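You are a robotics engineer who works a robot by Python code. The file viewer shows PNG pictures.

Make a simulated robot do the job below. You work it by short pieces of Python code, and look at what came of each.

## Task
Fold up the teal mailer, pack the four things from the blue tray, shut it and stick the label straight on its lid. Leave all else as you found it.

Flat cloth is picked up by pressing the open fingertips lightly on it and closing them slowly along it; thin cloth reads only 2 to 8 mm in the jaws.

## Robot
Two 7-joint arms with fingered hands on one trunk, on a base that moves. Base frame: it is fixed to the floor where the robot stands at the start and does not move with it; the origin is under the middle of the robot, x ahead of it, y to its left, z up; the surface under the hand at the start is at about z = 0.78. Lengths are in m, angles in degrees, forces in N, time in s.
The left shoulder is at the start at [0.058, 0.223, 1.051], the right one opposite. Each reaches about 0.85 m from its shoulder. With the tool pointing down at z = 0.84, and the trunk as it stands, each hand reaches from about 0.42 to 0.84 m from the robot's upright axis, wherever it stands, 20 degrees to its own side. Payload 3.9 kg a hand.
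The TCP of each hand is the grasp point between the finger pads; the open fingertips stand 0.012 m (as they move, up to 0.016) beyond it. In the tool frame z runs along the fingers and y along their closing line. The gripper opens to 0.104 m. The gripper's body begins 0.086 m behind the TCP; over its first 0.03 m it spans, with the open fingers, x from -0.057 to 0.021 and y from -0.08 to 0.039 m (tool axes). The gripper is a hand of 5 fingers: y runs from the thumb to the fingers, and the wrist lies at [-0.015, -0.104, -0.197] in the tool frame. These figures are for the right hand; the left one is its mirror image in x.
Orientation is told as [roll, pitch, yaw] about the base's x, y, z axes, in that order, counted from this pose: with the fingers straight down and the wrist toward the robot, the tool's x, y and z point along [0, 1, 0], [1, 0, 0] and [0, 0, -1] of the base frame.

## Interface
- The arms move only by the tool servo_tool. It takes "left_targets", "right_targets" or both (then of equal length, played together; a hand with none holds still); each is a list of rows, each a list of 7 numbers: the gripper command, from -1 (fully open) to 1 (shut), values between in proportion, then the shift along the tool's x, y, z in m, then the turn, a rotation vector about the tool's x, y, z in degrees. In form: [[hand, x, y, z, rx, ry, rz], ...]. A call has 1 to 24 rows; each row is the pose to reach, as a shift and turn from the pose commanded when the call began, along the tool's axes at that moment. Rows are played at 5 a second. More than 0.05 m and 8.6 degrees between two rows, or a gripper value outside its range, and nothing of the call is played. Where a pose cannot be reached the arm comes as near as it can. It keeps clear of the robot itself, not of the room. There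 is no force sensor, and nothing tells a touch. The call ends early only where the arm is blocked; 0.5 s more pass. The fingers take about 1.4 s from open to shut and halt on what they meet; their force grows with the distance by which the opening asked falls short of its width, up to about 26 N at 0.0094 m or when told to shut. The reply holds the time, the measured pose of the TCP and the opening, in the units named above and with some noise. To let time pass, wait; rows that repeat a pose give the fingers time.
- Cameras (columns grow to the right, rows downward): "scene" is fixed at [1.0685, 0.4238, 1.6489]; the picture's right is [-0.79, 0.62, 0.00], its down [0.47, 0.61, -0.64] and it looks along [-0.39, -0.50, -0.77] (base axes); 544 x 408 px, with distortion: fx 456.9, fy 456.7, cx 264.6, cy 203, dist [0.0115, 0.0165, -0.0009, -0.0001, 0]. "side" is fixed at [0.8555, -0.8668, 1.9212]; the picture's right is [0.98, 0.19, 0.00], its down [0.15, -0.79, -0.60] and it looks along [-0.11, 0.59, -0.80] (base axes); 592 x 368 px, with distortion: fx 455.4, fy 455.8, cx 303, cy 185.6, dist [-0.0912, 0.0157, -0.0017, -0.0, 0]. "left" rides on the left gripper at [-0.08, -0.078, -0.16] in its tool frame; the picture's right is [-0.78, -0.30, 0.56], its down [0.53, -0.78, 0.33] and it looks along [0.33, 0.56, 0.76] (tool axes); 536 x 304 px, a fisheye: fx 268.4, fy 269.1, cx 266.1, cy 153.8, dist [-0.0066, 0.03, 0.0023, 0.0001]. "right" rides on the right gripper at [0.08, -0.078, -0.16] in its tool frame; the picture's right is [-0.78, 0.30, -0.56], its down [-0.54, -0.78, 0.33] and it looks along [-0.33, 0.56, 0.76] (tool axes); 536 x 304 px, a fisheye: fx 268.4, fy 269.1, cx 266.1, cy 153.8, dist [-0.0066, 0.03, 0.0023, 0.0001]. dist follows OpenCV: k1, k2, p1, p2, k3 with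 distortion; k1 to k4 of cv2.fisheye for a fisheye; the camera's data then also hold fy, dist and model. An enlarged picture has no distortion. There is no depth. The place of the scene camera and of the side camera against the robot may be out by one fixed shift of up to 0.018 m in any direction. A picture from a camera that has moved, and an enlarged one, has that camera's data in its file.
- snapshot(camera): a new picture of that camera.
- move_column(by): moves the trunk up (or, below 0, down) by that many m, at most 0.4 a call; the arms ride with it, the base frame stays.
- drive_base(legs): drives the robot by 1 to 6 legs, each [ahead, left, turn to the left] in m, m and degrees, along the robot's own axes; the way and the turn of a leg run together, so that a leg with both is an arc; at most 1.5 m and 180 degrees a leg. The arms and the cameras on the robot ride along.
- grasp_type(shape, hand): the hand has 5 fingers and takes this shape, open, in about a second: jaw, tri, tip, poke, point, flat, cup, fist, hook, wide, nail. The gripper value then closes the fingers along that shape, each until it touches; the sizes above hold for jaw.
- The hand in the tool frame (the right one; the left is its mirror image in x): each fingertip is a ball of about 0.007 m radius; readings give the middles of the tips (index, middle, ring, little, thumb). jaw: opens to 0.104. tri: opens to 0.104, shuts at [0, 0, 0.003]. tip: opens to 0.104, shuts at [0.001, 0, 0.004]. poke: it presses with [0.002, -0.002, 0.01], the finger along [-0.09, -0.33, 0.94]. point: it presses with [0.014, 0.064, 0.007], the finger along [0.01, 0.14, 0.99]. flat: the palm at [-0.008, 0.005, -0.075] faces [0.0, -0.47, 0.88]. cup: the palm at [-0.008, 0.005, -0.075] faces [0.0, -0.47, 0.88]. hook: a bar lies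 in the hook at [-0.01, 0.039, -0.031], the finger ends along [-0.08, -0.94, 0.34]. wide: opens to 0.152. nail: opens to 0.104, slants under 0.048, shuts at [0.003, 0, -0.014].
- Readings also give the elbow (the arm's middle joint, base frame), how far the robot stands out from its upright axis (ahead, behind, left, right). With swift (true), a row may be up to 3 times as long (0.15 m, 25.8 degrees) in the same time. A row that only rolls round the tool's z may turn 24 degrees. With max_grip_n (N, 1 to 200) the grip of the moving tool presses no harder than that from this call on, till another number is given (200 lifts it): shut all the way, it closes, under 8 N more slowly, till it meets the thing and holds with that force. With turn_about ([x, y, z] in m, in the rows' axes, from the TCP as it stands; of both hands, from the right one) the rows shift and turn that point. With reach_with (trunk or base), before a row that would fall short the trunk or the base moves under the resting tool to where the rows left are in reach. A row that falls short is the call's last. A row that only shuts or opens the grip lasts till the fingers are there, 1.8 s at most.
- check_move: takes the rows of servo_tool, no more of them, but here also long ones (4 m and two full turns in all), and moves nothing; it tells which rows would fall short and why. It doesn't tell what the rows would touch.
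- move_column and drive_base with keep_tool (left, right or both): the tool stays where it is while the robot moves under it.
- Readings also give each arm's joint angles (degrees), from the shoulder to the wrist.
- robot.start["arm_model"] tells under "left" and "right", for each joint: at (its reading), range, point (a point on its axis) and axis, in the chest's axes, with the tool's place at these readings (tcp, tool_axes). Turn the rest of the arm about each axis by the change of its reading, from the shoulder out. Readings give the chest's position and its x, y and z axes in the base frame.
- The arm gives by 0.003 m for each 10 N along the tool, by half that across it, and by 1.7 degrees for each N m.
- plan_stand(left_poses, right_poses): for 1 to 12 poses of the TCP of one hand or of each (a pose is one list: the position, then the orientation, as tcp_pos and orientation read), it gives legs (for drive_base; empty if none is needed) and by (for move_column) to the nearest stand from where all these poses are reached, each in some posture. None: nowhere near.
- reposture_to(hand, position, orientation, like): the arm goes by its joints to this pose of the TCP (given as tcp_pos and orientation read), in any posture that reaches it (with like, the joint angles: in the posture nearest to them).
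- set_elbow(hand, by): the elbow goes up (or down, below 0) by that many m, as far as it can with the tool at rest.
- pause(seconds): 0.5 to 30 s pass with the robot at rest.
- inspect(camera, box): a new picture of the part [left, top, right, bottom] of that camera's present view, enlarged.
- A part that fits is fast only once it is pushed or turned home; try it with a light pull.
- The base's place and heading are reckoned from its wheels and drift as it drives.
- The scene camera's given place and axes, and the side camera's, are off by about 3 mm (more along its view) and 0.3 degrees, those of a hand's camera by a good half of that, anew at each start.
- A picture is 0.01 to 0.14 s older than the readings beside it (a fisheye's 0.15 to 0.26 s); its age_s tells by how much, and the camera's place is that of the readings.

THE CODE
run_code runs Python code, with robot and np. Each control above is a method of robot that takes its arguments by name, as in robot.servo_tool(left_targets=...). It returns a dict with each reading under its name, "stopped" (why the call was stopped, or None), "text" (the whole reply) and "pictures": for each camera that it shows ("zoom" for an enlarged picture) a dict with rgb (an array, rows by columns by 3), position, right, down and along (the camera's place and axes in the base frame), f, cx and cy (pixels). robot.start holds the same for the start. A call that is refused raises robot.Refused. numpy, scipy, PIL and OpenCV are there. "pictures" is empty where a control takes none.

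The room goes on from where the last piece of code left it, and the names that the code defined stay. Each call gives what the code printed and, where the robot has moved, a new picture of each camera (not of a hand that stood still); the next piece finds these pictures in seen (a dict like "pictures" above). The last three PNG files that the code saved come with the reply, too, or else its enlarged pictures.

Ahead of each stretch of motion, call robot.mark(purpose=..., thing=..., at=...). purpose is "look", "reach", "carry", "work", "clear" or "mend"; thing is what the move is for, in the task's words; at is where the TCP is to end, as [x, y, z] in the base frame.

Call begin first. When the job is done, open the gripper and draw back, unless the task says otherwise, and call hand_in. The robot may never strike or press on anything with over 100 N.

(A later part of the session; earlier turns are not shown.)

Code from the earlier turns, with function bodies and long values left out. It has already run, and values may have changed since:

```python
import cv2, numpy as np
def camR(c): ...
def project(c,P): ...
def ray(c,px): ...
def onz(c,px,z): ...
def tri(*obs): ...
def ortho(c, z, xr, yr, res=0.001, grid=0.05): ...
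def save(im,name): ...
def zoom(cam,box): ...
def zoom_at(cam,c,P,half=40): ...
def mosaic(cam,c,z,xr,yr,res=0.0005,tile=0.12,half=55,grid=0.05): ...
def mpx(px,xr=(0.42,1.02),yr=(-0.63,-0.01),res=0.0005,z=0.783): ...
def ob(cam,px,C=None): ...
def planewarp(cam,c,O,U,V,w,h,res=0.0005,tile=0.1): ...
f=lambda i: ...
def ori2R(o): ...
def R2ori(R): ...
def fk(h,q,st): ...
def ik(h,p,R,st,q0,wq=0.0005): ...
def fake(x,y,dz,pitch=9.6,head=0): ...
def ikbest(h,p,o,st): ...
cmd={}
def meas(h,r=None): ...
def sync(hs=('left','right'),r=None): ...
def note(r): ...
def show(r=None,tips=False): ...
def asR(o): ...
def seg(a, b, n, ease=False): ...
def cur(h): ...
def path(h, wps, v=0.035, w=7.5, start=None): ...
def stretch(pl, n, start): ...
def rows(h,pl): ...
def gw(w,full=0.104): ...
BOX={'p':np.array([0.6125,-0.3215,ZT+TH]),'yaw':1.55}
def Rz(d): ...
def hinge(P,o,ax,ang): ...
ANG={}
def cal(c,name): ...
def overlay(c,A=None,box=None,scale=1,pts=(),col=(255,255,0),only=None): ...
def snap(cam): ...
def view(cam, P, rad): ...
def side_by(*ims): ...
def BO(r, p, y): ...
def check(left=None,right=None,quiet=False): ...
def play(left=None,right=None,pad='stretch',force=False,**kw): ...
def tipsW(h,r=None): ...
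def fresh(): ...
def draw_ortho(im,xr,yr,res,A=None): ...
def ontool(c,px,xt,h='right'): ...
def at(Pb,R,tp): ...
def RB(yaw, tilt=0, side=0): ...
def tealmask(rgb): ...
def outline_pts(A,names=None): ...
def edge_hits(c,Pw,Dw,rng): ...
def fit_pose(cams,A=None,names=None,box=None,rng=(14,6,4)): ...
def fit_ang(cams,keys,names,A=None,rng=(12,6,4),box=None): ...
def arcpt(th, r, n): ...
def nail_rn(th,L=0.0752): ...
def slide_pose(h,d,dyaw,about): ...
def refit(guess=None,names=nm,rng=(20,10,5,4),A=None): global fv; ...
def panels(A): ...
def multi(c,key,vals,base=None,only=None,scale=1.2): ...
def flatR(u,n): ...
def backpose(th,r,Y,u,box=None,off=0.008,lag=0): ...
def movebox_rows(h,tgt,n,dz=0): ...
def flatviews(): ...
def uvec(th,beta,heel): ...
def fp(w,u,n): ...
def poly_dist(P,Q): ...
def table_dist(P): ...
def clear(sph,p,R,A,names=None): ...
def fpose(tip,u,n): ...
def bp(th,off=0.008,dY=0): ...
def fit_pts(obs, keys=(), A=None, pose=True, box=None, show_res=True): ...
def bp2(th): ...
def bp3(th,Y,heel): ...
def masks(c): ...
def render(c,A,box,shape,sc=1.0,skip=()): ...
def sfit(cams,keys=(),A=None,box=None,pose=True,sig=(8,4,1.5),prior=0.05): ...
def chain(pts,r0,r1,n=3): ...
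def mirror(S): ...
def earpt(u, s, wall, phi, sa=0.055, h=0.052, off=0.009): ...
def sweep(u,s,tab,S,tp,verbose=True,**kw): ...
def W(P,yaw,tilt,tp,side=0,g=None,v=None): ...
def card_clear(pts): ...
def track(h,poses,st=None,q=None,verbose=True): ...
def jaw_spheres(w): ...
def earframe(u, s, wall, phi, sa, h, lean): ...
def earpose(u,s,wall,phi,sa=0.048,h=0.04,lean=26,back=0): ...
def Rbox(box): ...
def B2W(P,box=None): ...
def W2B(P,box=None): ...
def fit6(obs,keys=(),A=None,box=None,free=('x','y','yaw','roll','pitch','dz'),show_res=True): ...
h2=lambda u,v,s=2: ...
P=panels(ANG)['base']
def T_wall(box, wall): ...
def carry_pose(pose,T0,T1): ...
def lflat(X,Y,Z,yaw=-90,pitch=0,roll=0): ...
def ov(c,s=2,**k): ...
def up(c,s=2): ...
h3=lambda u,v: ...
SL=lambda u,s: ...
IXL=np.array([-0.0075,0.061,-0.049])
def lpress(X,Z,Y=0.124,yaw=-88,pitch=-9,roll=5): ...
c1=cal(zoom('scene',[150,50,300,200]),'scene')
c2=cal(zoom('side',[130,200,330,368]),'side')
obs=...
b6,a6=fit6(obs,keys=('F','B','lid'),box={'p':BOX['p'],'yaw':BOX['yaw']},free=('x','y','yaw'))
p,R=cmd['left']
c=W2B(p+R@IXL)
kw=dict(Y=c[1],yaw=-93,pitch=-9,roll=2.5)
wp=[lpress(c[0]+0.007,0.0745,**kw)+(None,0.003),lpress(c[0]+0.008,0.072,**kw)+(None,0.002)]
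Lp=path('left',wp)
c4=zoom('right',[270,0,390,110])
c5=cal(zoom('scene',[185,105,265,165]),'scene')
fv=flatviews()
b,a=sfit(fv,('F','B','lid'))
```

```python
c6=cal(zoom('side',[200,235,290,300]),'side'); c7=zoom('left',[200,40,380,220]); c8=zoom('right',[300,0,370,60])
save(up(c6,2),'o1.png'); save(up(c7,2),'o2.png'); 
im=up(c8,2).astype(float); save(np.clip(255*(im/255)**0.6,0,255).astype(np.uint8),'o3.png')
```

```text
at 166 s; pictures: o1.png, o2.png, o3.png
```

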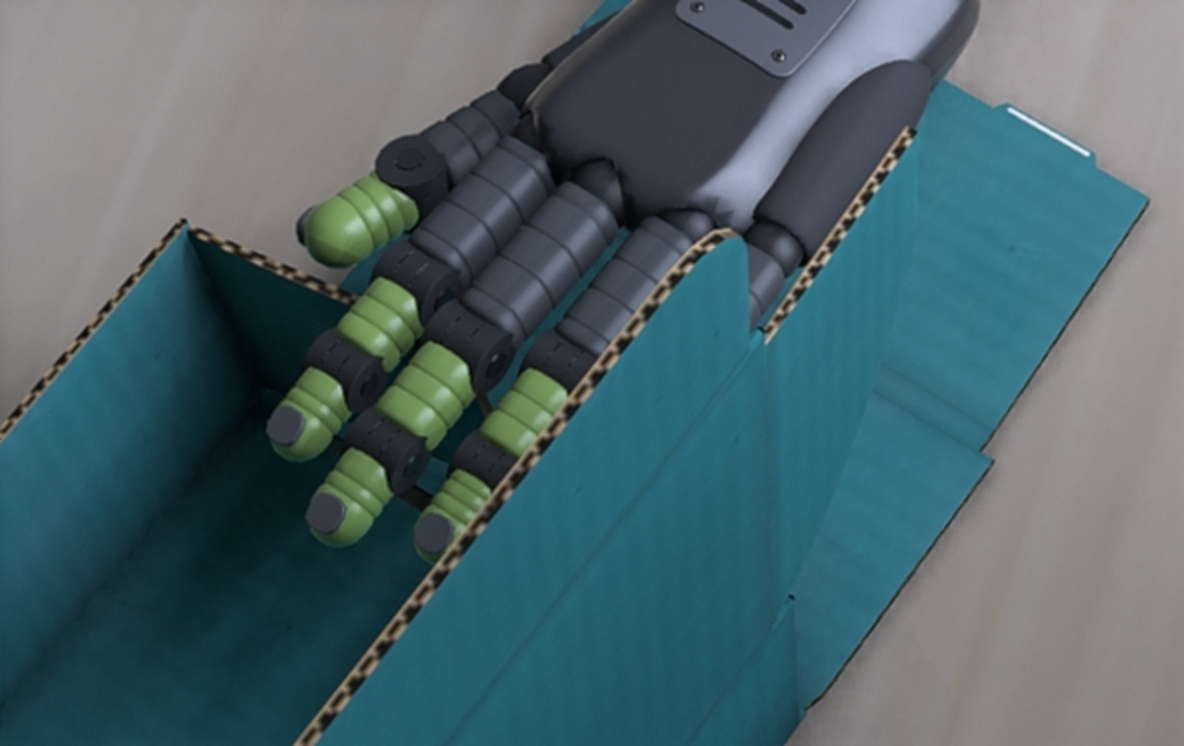

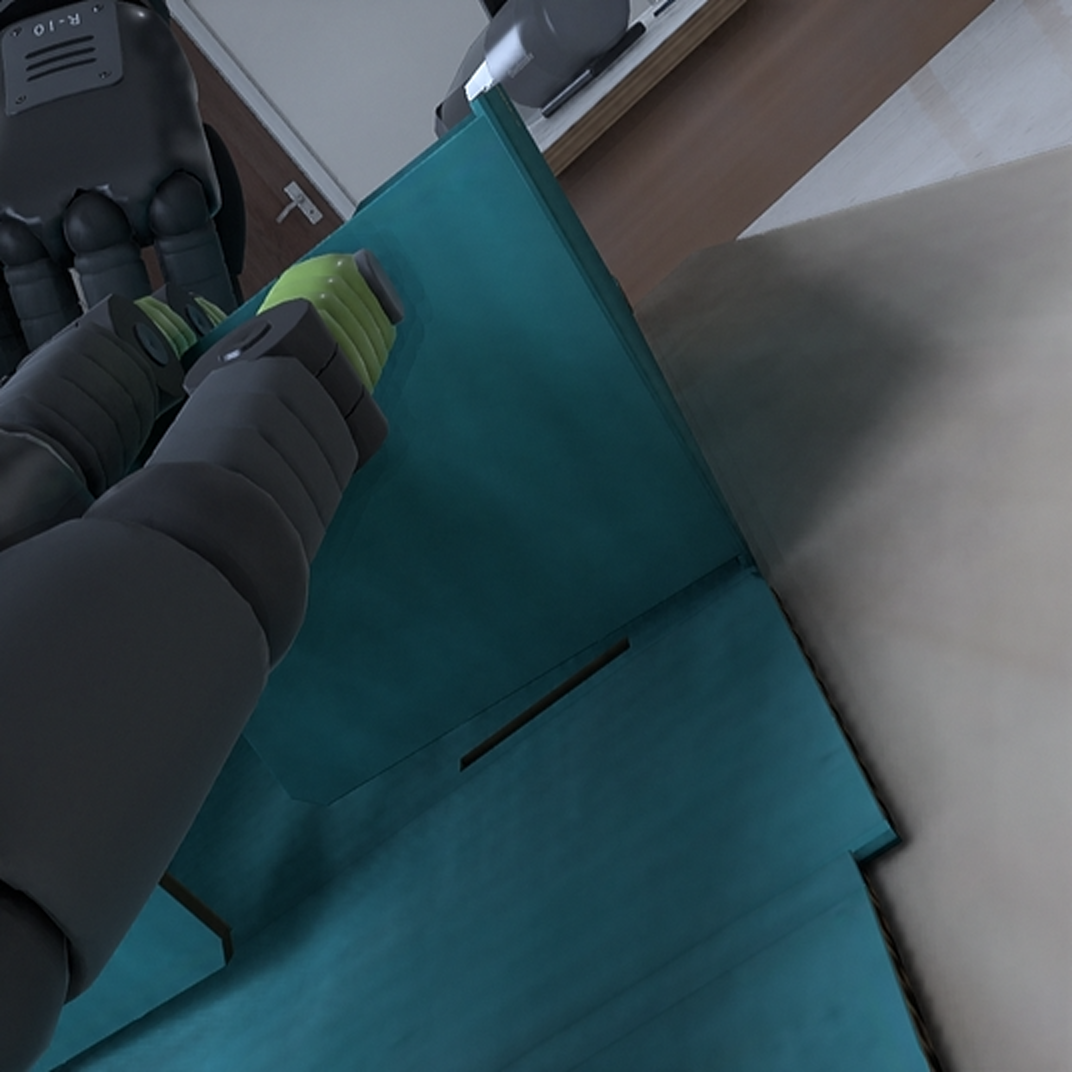

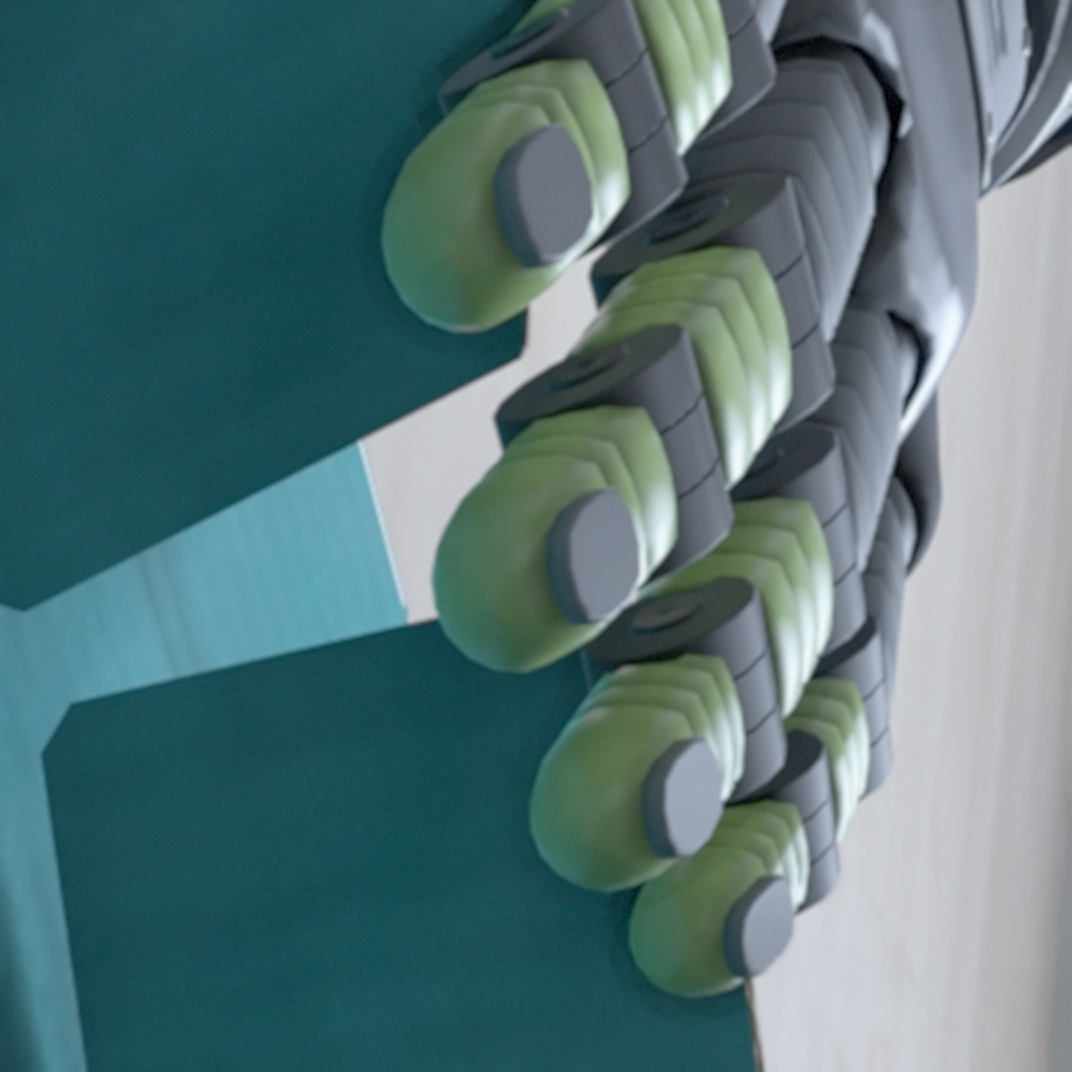

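```python
h13=lambda u,v:h2(u,v,1.3)
obs=[(c6,'F',2,h2(186,228)),(c6,'iL',2,h2(1148,200)),(c6,'oL',2,h2(993,461)),(c6,'oL',3,h2(808,712)),(c6,'lid',2,h2(760,336)),
(c7,'eFL',1,h2(325,803)),(c7,'eFL',2,h2(292,797)),(c7,'eFL',0,h2(738,556)),(c7,None,SL(-1,1),h2(545,705)),(c7,'oL',1,h2(893,832)),(c7,'eBL',1,h2(230,955)),(c7,'eBL',2,h2(231,930)),(c7,'F',2,h2(480,108)),
(c5,'F',2,h13(574,88)),(c5,'oL',3,h13(55,379)),(c5,'oL',0,h13(556,280)),(c5,'oL',1,h13(619,447)),(c5,'B',2,h13(6,188)),
(c8,'eFL',3,h2(521,357)),(c8,'eFL',2,h2(24,610)),(c8,'eBL',2,h2(72,703)),(c8,'eBL',1,h2(42,752)),(c8,'iL',2,h2(360,444)) ][:-1]
b6,a6=fit6(obs,keys=('F','B','eFL','eBL','lid'),free=('x','y','yaw','roll','pitch','dz'))
b6,a6=fit6(obs,keys=('F','B','eFL','eBL','lid'),free=('x','y','yaw'))
BOX.update(b6); ANG.update(a6)
print(W2B(tipsW('left')).round(4)); print(panels(ANG)['eFL'].round(4),panels(ANG)['eBL'].round(4))
# PIP joints of the index and middle finger
print('idx PIP',W2B(tri((c6,h2(415,275)),(c5,h13(397,120)))[0] if isinstance(tri((c6,h2(415,275)),(c5,h13(397,120))),tuple) else tri((c6,h2(415,275)),(c5,h13(397,120)))))
save(ov(c6,2),'o1.png'); save(ov(c7,2),'o2.png')
```

```text
{'p': array([ 0.54  , -0.5014,  0.7802]), 'yaw': np.float64(-22.6895), 'roll': np.float64(0.3316), 'pitch': np.float64(0.5997), 'dz': np.float64(0.0006)} {'F': 81.3, 'B': 84.8, 'eFL': 82.0, 'eBL': 72.6, 'lid': 0.8} 
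 res mm [[-1.1, -6.6], [0.0, -1.7], [-2.4, -1.1], [-3.1, -1.4], [0.2, -0.3], [0.2, 2.0], [-0.5, 1.8], [2.2, 0.3], [0.8, 1.5], [-0.3, 1.6], [-0.6, 0.5], [-1.5, 0.1], [-0.6, -4.2], [2.0, -1.3], [0.6, -1.4], [0.5, -0.5], [-0.4, -1.9], [-1.4, 0.4], [0.3, 0.7], [-0.4, 1.3], [-0.9, 3.9], [-1.1, 4.0]]
{'p': array([ 0.5414, -0.5032,  0.7802]), 'yaw': np.float64(-22.1235), 'roll': np.float64(0.0), 'pitch': np.float64(0.0), 'dz': np.float64(0.0)} {'F': 81.0, 'B': 84.1, 'eFL': 80.8, 'eBL': 72.5, 'lid': 1.5} 
 res mm [[-2.2, -4.5], [-0.8, -1.1], [-2.5, -0.4], [-2.7, -0.5], [0.7, -1.2], [0.7, 3.0], [0.0, 2.8], [2.5, 1.8], [1.2, 2.6], [0.7, 2.5], [-0.6, 0.7], [-1.6, 0.3], [1.4, -2.5], [2.0, -0.6], [-0.2, -1.1], [-0.7, -0.1], [-0.8, -1.4], [-2.4, 1.0], [-1.1, 0.1], [-1.2, 1.7], [-1.3, 5.1], [-1.5, 5.2]]
[[-0.0344  0.0891  0.0785]
 [-0.0127  0.0785  0.0808]
 [ 0.0095  0.087   0.0816]
 [ 0.0326  0.1122  0.0778]
 [-0.0626  0.1366  0.0705]]
[[-0.0796  0.118   0.0047]
 [-0.0104  0.1294  0.0156]
 [-0.0071  0.13    0.0202]
 [-0.0151  0.13    0.0706]
 [-0.0404  0.1262  0.0787]
 [-0.0907  0.118   0.0748]] [[0.0795 0.118  0.0047]
 [0.0122 0.1394 0.0117]
 [0.0088 0.1406 0.0161]
 [0.0141 0.1406 0.0668]
 [0.0381 0.1334 0.0764]
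 [0.0869 0.118  0.0753]]
idx PIP [-0.0304  0.1313  0.0876]
at 166 s; pictures: o1.png, o2.png
```

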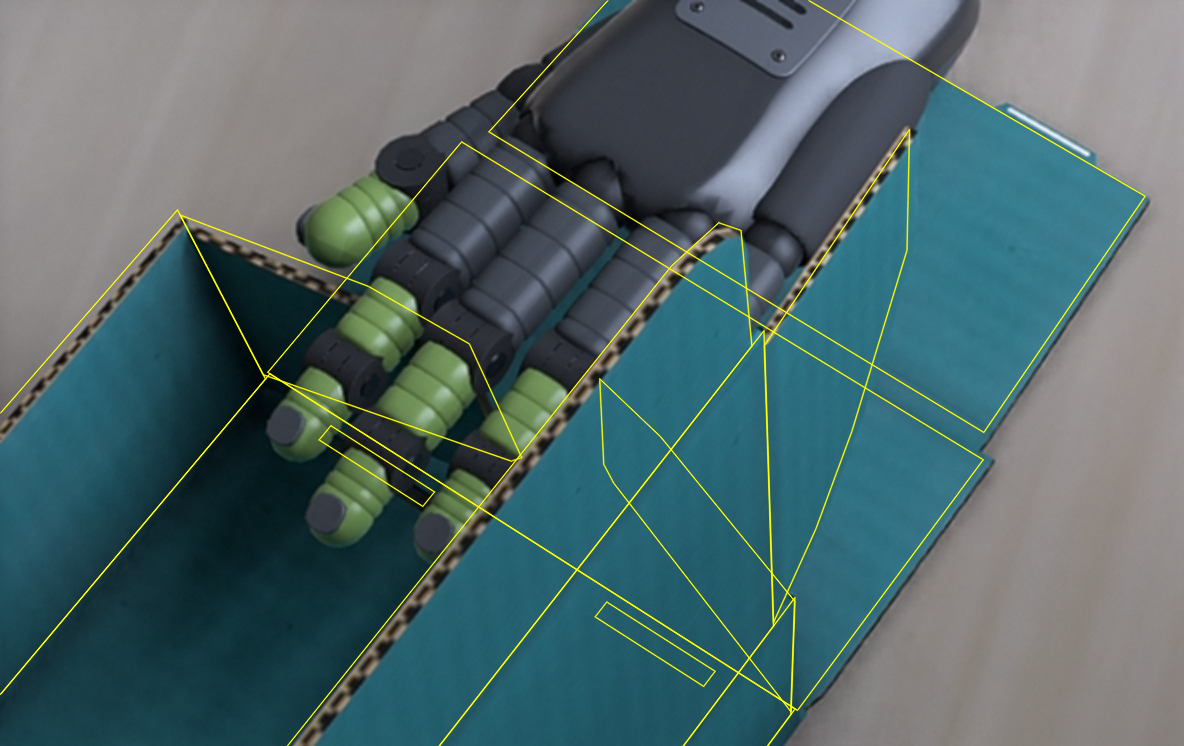

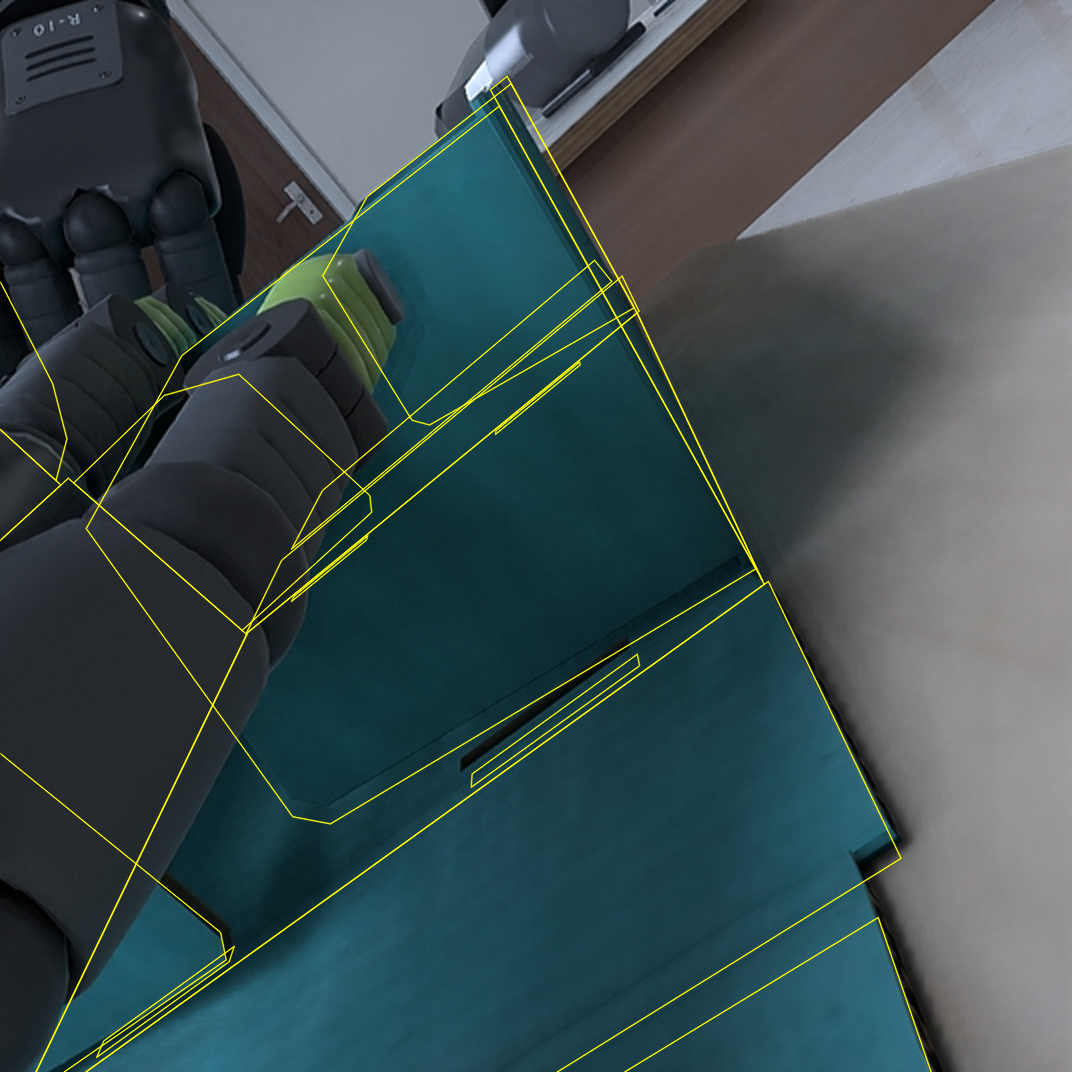

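```python
ANG.update({'eBR':85,'eFR':83,'lid':-1})
def jawpose(Y,Z,tilt,dist=0.119,X=0.0,yaw=90,side=0):
    # middle fingertip of the right hand at box (X,Y,Z); dist = tip-to-thumb distance
    g=float(np.clip(1-2*(dist-0.015)/0.104,-1,1)); tp=np.array([-0.011,dist/2-0.0005,0.004]); R=RB(yaw,tilt,side)
    return at([X,Y,Z],R,tp),R,g
p,R=cmd['right']
g30=gw(0.03); print(g30)
up1=p-R[:,2]*0.03+[0,0,0.008]; up2=p-R[:,2]*0.065+[0,0,0.03]
wp=[(p,R,g30),(up1,R,g30,0.016),(up2,R,g30,0.025),jawpose(-0.20,0.14,22,0.08,X=-0.02,yaw=88,side=-10)+(0.04,),jawpose(-0.305,0.055,42,0.119,yaw=86)+(0.04,),jawpose(-0.303,-0.012,45,0.119,yaw=86)+(0.025,)]
Rp=path('right',wp); print(len(Rp))
for q in Rp:
    w=0.104*(1-q[2])/2; print(W2B(q[0]).round(3),round(q[2],2),{k:v for k,v in clear(jaw_spheres(w),q[0],q[1],ANG).items() if v<15})
track('right',Rp[3::3]);
```

```text
0.423076923076923
18
[ 0.039 -0.097  0.046] 0.42 {'B': 10, 'eBR': -7, 'lid': 11}
[ 0.035 -0.097  0.057] 0.42 {'eBR': -8}
[ 0.03  -0.097  0.069] 0.42 {'eBR': -8}
[ 0.026 -0.097  0.081] 0.42 {'eBR': -2}
[ 0.021 -0.097  0.098] 0.42 {}
[ 0.016 -0.097  0.116] 0.42 {}
[ 0.011 -0.097  0.134] 0.42 {}
[-0.    -0.132  0.132] 0.25 {}
[-0.011 -0.167  0.131] 0.09 {}
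[-0.022 -0.202  0.129] -0.08 {}
[-0.033 -0.237  0.127] -0.25 {}
[-0.028 -0.265  0.1  ] -0.44 {}
[-0.024 -0.294  0.073] -0.62 {}
[-0.019 -0.322  0.046] -0.81 {}
[-0.014 -0.351  0.018] -1.0 {}
[-0.014 -0.349 -0.005] -1.0 {}
[-0.014 -0.348 -0.028] -1.0 {}
[-0.014 -0.347 -0.051] -1.0 {}
  e 0.000 0.0 [ 15.  52. -22. 135.  52. -69. -33.] elb [ 0.23 -0.88  0.95] wr [ 0.43 -0.67  1.05] card 0.656
  e 0.000 0.0 [ 22.  53. -20. 141.  58. -77. -27.] elb [ 0.26 -0.89  0.97] wr [ 0.42 -0.67  1.1 ] card 0.658
  e 0.000 0.0 [-14.  33.  35. 136.  88. -86. -54.] elb [ 0.11 -0.82  0.89] wr [ 0.36 -0.81  1.06] card 0.723
  e 0.000 0.0 [-19.  26.  47. 110. 106. -98. -77.] elb [ 0.08 -0.78  0.88] wr [ 0.33 -0.94  0.96] card 0.723
  e 0.000 0.0 [ -13.   28.   45.   78.  110. -108.  -96.] elb [ 0.11 -0.8   0.88] wr [ 0.32 -1.02  0.85] card 0.723
at 166 s; pictures: none, as the robot has not moved
```

```python
robot.mark(purpose='reach',thing='right side panel of the teal mailer',at=Rp[-1][0].tolist())
r=play(right=Rp); show()
fv=flatviews(); b,a=sfit(fv,('F','B','lid','wR','oR'))
save(side_by(overlay(fv[0],a,b),overlay(fv[1],a,b)),'o1.png'); save(np.vstack([ov(snap('left'),2,A=a,box=b),ov(snap('right'),2,A=a,box=b)]),'o3.png')
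c1=cal(zoom('scene',[150,30,300,180]),'scene'); save(up(c1,2),'o2.png')
```

```text
t 171.8 stopped None base [0.1521, -0.4077, -0.6] chest [0.1343, -0.4074, 1.1523]
  left [ 0.5822 -0.3563  0.7816] [4.7, -37.7, -116.5] w 0.0003 d(mm) [0.6 0.2 7.6] da 1.5 q [  52   28  -66   60  134  -80 -107] elb [ 0.41 -0.05  0.96]
  right [ 0.3991 -0.819   0.7266] [-0.1, -45.1, 64.0] w 0.0974 d(mm) [ 1.4  0.1 -0. ] da 0.1 q [ -17   38   27   68  124  -98 -111] elb [ 0.1  -0.84  0.91]
sfit [ 0.5389 -0.5044  0.7802] -21.51 {'F': 82.5, 'B': 87.0, 'lid': 0.0, 'wR': 9.7, 'oR': 1.0} cost 1971
at 175 s; pictures: scene, right, side, o1.png, o3.png, o2.png
```

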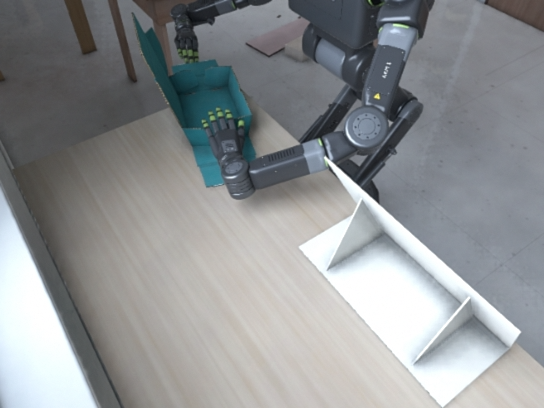

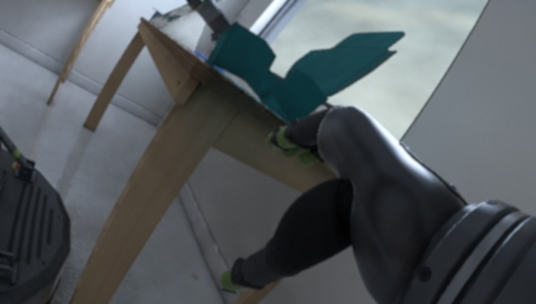

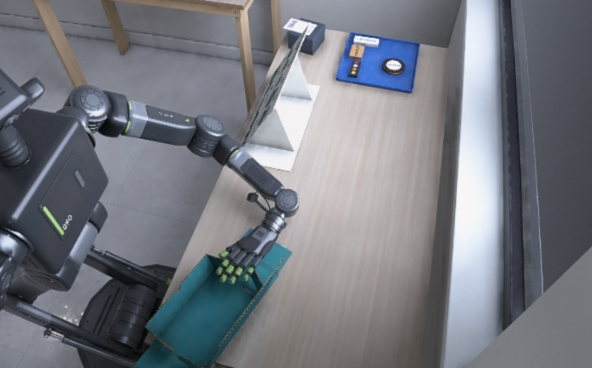

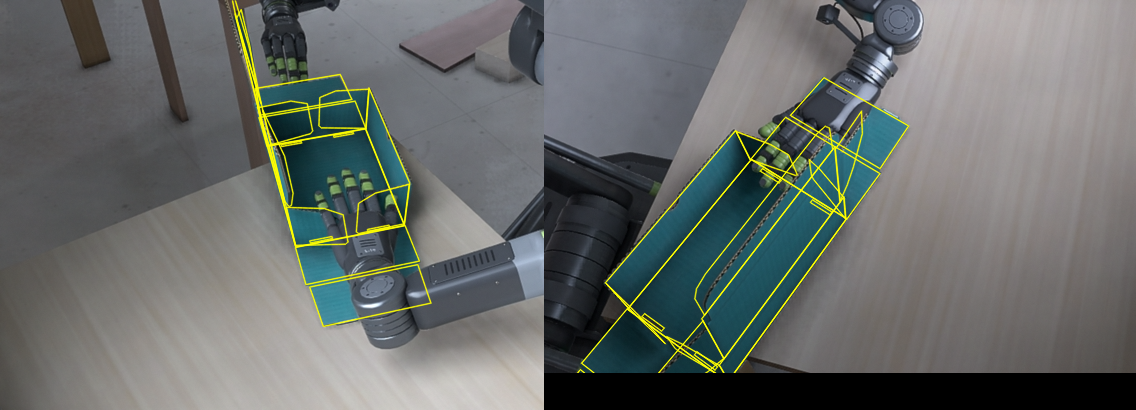

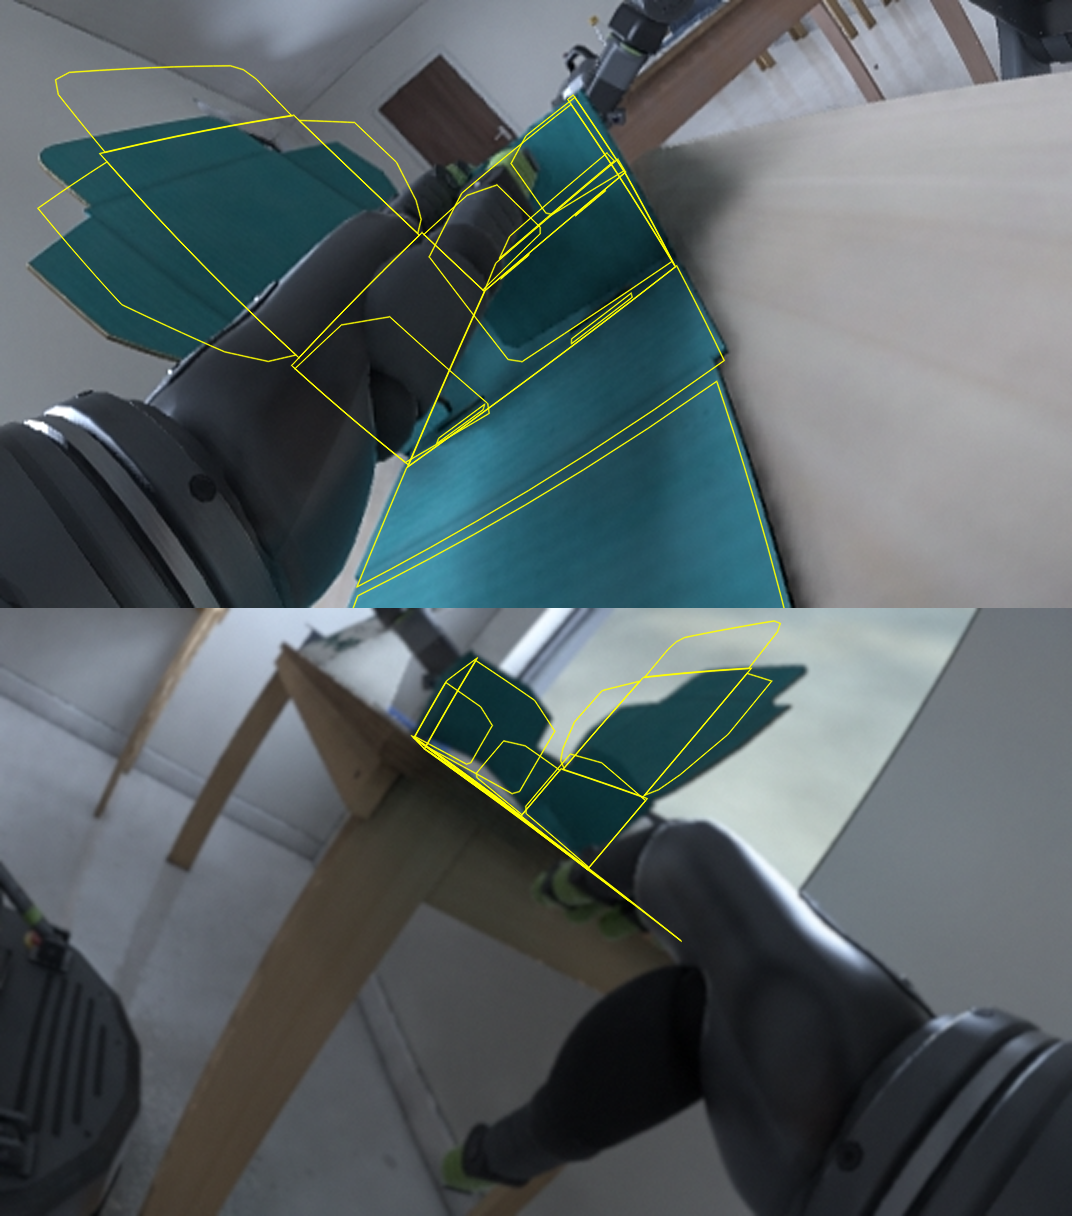

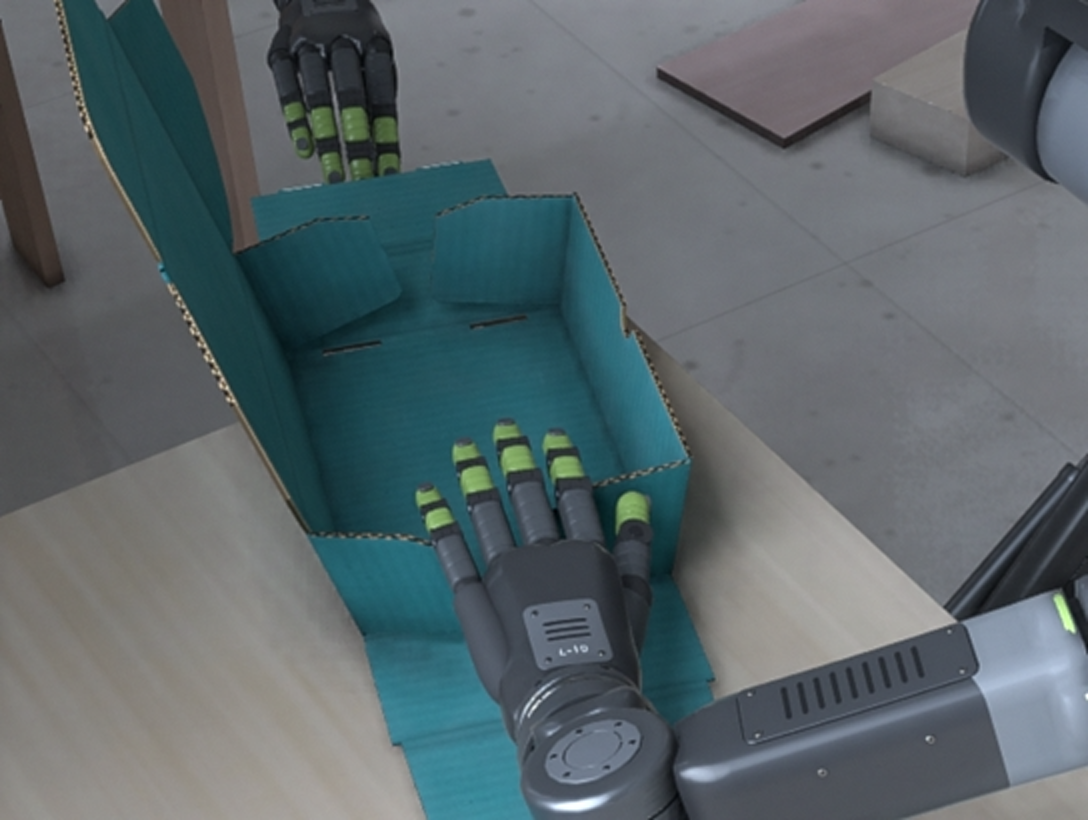

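```python
r=note(robot.pause(seconds=0.5)); show(tips=True); print(r['chest axes'])
print(W2B(tipsW('left')).round(4))
c1=cal(zoom('scene',[150,30,300,180]),'scene'); c2=cal(zoom('side',[130,200,330,368]),'side'); c7=zoom('left',[180,40,380,240])
save(up(c1,2),'o1.png'); save(up(c2,2),'o2.png'); save(up(c7,2),'o3.png')
```

```text
t 177.5 stopped None base [0.1521, -0.4077, -0.6] chest [0.1362, -0.4074, 1.1524]
  left [ 0.5825 -0.3565  0.7797] [3.3, -37.6, -115.4] w 0.0003 d(mm) [ 0.9 -0.   5.7] da 0.7 q [  53   28  -66   59  134  -81 -106] elb [ 0.41 -0.05  0.96]
    tips [[-0.011, 0.0952, -0.0232], [0.0111, 0.1057, -0.0188], [0.0331, 0.0984, -0.0241], [0.0554, 0.0737, -0.0365], [-0.0406, 0.0559, -0.0474]]
  right [ 0.3996 -0.8192  0.7262] [-0.1, -45.1, 64.0] w 0.0974 d(mm) [ 1.9 -0.1 -0.4] da 0.1 q [ -17   38   27   68  124  -98 -111] elb [ 0.1  -0.84  0.91]
    tips [[0.0066, 0.0564, 0.0027], [-0.012, 0.059, 0.0035], [-0.0289, 0.0606, -0.0003], [-0.0433, 0.0576, -0.0185], [0.0001, -0.0591, 0.0021]]
[[0.9984, -0.0054, -0.057], [0.0055, 1.0, 0.0012], [0.057, -0.0015, 0.9984]]
[[-0.033   0.0906  0.0781]
 [-0.0113  0.0791  0.0821]
 [ 0.0109  0.0876  0.0828]
 [ 0.034   0.1142  0.0786]
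 [-0.0613  0.1371  0.0719]]
at 178 s; pictures: scene, side, o1.png, o2.png, o3.png
```

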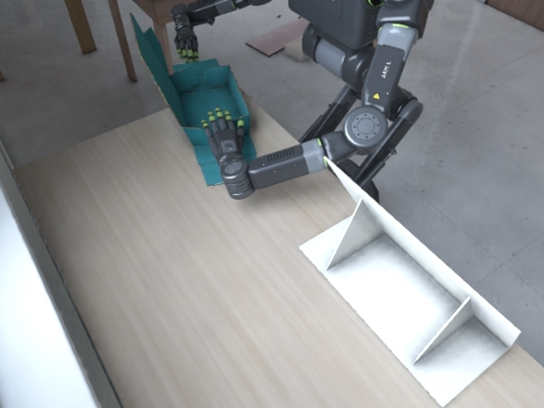

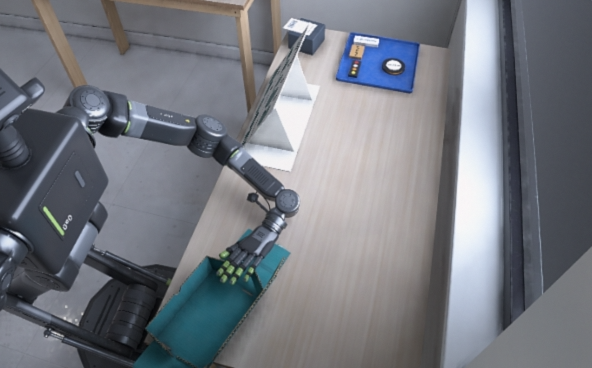

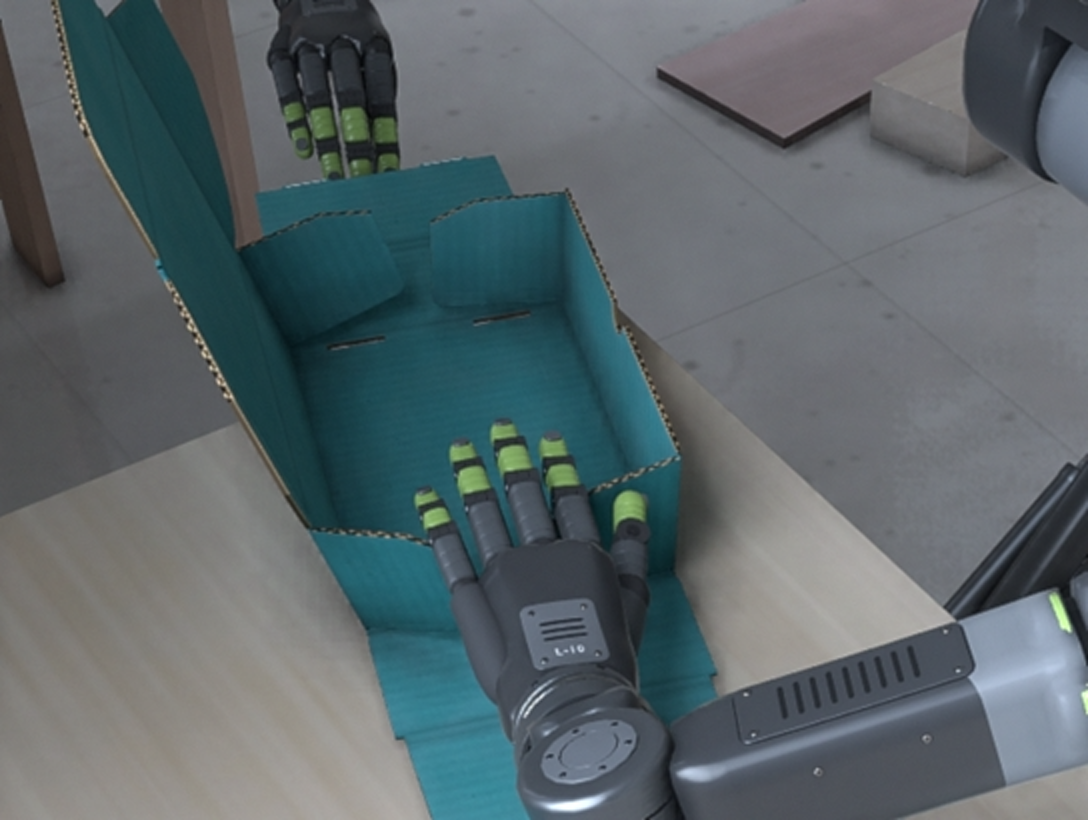

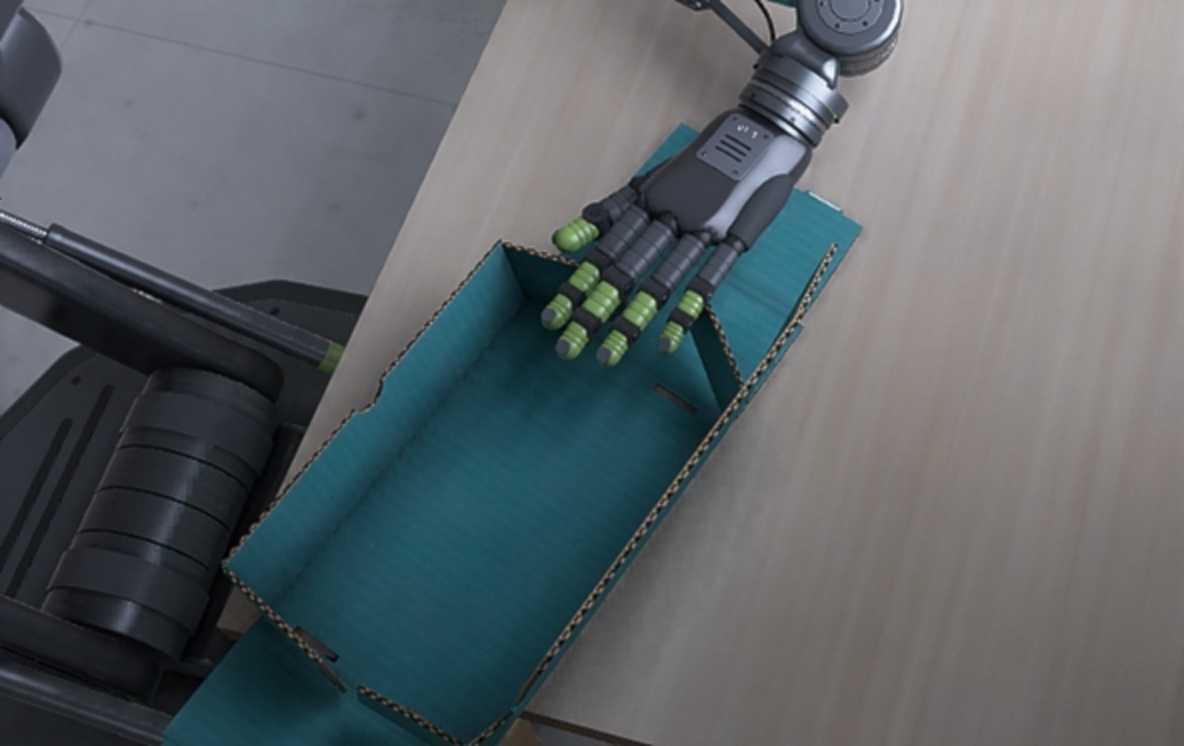

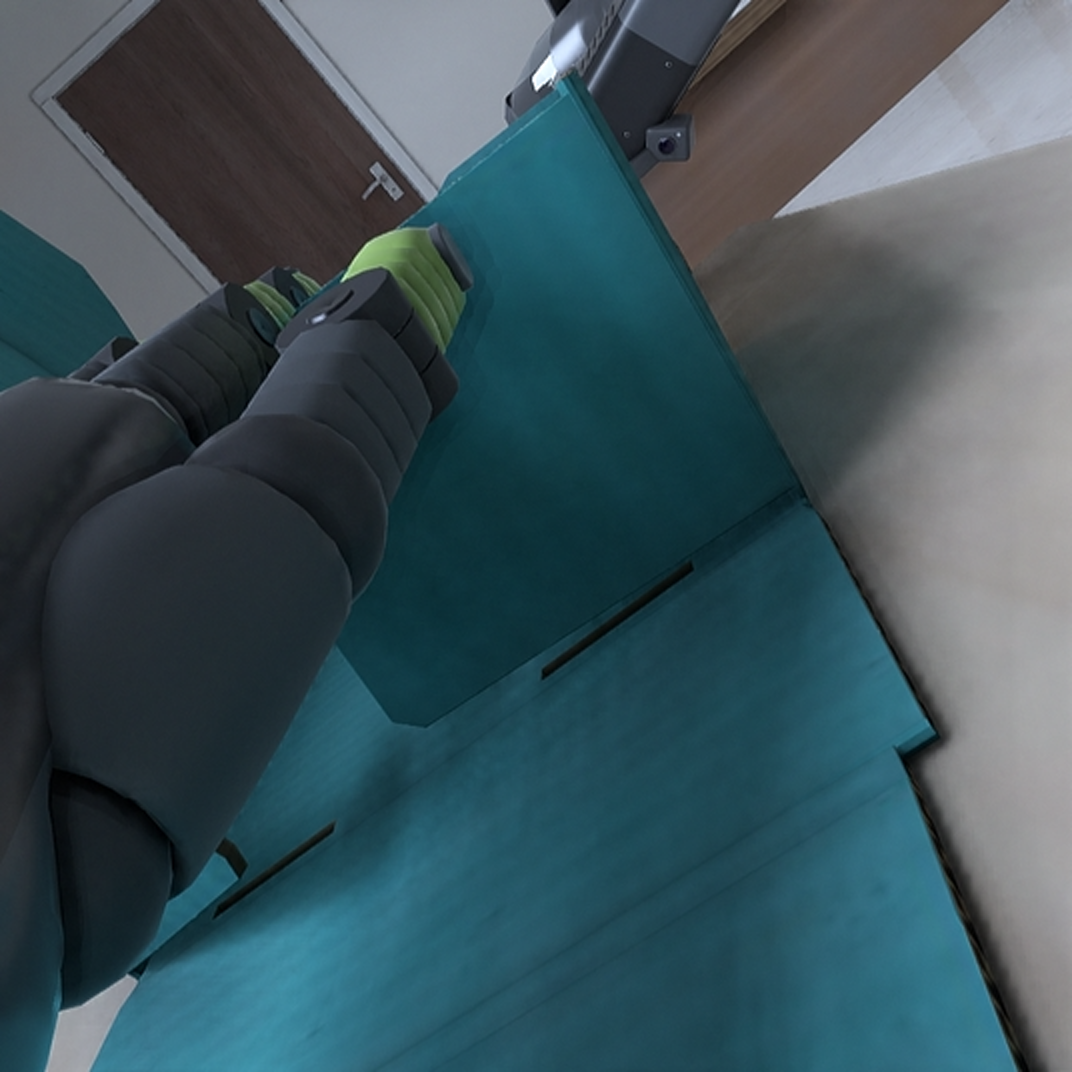

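```python
obs=[(c1,'F',1,h2(567,191)),(c1,'F',2,h2(679,457)),(c1,'B',1,h2(240,247)),(c1,'B',2,h2(311,528)),(c1,'oL',3,h2(369,630)),(c1,'oL',2,h2(394,737)),(c1,'oL',1,h2(716,673)),(c1,'oL',0,h2(678,573)),(c1,None,SL(-1,-1),h2(502,318)),(c1,None,SL(1,-1),h2(357,343)),(c1,'iR',1,h2(495,156)),(c1,'iR',2,h2(256,193)),(c1,'eBR',3,h2(371,211)),(c1,'eBR',4,h2(322,214)),(c1,'eBR',2,h2(403,286)),(c1,'eFR',3,h2(431,222)),(c1,'eFR',2,h2(433,298)),
(c2,'F',1,h2(226,566)),(c2,'F',2,h2(502,243)),(c2,'iL',2,h2(861,229)),(c2,'iL',1,h2(682,124)),(c2,None,SL(1,1),h2(674,397)),(c2,None,SL(-1,-1),h2(318,645)),(c2,'wL',4,h2(834,245)),(c2,'eBR',3,h2(360,688)),(c2,'eFR',3,h2(328,668)),
(c7,'eFL',1,h2(428,727)),(c7,'eFL',2,h2(394,722)),(c7,None,SL(-1,1),h2(617,620)),(c7,None,SL(1,1),h2(275,870)),(c7,'eBL',1,h2(238,878)),(c7,'eBL',2,h2(247,865)),(c7,'oL',1,h2(932,730))]
b6,a6=fit6(obs,keys=('F','B','eFL','eBL','eFR','eBR','lid','oR'),free=('x','y','yaw'))
BOX.update(b6); ANG.update(a6)
print(W2B(tipsW('left')).round(4)); print(panels(ANG)['eFL'].round(4),panels(ANG)['eBL'].round(4),panels(ANG)['eBR'].round(4),sep='\n')
P=tri((c2,h2(702,288)),(c1,h2(446,535))); print('little PIP top',W2B(P))
P=tri((c2,h2(598,258)),(c1,h2(569,495))); print('index PIP top',W2B(P))
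c5=cal(zoom('scene',[190,115,250,160]),'scene'); c6=cal(zoom('side',[220,245,290,300]),'side')
save(side_by(up(c5,1.5),ov(c5,1.5)),'o1.png'); save(side_by(up(c6,1.5),ov(c6,1.5)),'o2.png')
```

```text
{'p': array([ 0.5359, -0.507 ,  0.7802]), 'yaw': np.float64(-21.6291), 'roll': np.float64(0.0), 'pitch': np.float64(0.0), 'dz': np.float64(0.0)} {'F': 86.3, 'B': 75.9, 'eFL': 82.8, 'eBL': 57.8, 'eFR': 82.7, 'eBR': 82.3, 'lid': -4.5, 'oR': -0.6} 
 res mm [[-1.4, -2.3], [-1.1, -1.8], [-2.9, -0.8], [-0.3, -1.1], [-1.6, 1.4], [0.6, 0.1], [-1.2, -0.6], [-2.3, -0.5], [-0.3, -0.6], [-0.9, -0.2], [-1.0, -0.6], [-0.4, 0.7], [0.6, -0.0], [1.4, -0.7], [0.9, -1.5], [-1.5, -0.6], [-0.6, 0.8], [-0.5, -1.7], [0.1, -2.1], [1.7, -1.5], [1.6, 0.1], [2.3, 1.1], [0.9, -1.2], [0.8, -1.2], [-1.6, -1.0], [-3.9, -4.2], [3.5, -0.0], [3.6, 0.2], [1.0, -0.9], [0.4, -0.5], [0.6, 0.2], [-3.0, -0.9], [0.9, -2.5]]
[[-0.0285  0.0963  0.0781]
 [-0.0069  0.0847  0.0821]
 [ 0.0153  0.093   0.0828]
 [ 0.0386  0.1194  0.0786]
 [-0.0565  0.1431  0.0719]]
[[-0.0794  0.118   0.0047]
 [-0.0091  0.1269  0.0092]
 [-0.0054  0.1274  0.0135]
 [-0.0087  0.1274  0.0644]
 [-0.0333  0.1244  0.0748]
 [-0.084   0.118   0.0755]]
[[0.0798 0.118  0.0046]
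 [0.0215 0.1558 0.0193]
 [0.0192 0.158  0.024 ]
 [0.0316 0.158  0.0734]
 [0.0542 0.1452 0.0801]
 [0.0971 0.118  0.0735]]
[[ 0.0798 -0.118   0.0046]
 [ 0.0116 -0.1276  0.0218]
 [ 0.0087 -0.1281  0.0266]
 [ 0.0211 -0.1281  0.0761]
 [ 0.0471 -0.1249  0.0819]
 [ 0.0971 -0.118   0.0735]]
Traceback (most recent call last):
  File "code105", line 7, in <module>
    P=tri((c2,h2(702,288)),(c1,h2(446,535))); print('little PIP top',W2B(P))
                                                                     ~~~^^^
  File "code86", line 9, in W2B
    box=box or BOX; return (np.asarray(P,float)-np.array([box['p'][0],box['p'][1],ZT+box.get('dz',0)]))@Rbox(box)
                            ~~~~~~~~~~^^^^^^^^^
ValueError: setting an array element with a sequence. The requested array has an inhomogeneous shape after 1 dimensions. The detected shape was (2,) + inhomogeneous part.
at 178 s; pictures: none, as the robot has not moved
```

```python
p,R=cmd['left']; c=W2B(p+R@IXL); print(c.round(4))
tg=lpress(c[0]+0.001,c[2]-0.001,Y=c[1]-0.026,yaw=-100,pitch=-9,roll=0.5)
Lp=path('left',[tg+(None,0.005)]); track('left',[tg])
Rp=path('right',[jawpose(-0.292,-0.024,45,yaw=87)+(0.008,),jawpose(-0.267,-0.024,45,yaw=88)+(0.008,)])
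for q in Rp: print({k:v for k,v in clear(jaw_spheres(0.104),q[0],q[1],ANG).items() if v<15})
robot.mark(purpose='work',thing='left ears of the teal mailer',at=tg[0].tolist())
r=play(Lp,Rp); show(tips=True)
c1=cal(zoom('scene',[150,30,300,180]),'scene'); c2=cal(zoom('side',[130,200,330,368]),'side'); c7=zoom('left',[180,40,380,240])
save(ov(c1,2),'o1.png'); save(ov(c2,2),'o2.png'); save(ov(c7,2),'o3.png')
```

```text
[-0.0245  0.1379  0.072 ]
  e 0.000 0.0 [  56.   19.  -69.   50.  132.  -87. -107.] elb [ 0.43 -0.09  0.97] wr [ 0.69 -0.22  0.87] card 0.097
{}
{}
{'iR': 13}
{'iR': 7}
{'iR': 1}
{'iR': -2}
t 179.4 stopped None base [0.152, -0.4077, -0.6] chest [0.1347, -0.4088, 1.1512]
  left [ 0.5725 -0.383   0.7803] [2.2, -37.6, -122.6] w 0.0003 d(mm) [ 0.2 -0.8  7.6] da 1.4 q [  56   21  -70   52  135  -86 -108] elb [ 0.43 -0.09  0.97]
    tips [[-0.0107, 0.0979, -0.0282], [0.0111, 0.1057, -0.0188], [0.0331, 0.0984, -0.0241], [0.0541, 0.0762, -0.0363], [-0.0403, 0.0557, -0.0474]]
  right [ 0.4098 -0.7916  0.715 ] [0.1, -44.9, 66.2] w 0.0974 d(mm) [0.2 0.  0.4] da 0.2 q [ -15   36   24   69  121  -96 -110] elb [ 0.11 -0.83  0.9 ]
    tips [[0.0066, 0.0564, 0.0027], [-0.012, 0.059, 0.0035], [-0.0289, 0.0606, -0.0003], [-0.0433, 0.0576, -0.0185], [0.0001, -0.0591, 0.0021]]
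at 180 s; pictures: scene, right, left, side, o1.png, o2.png, o3.png
```

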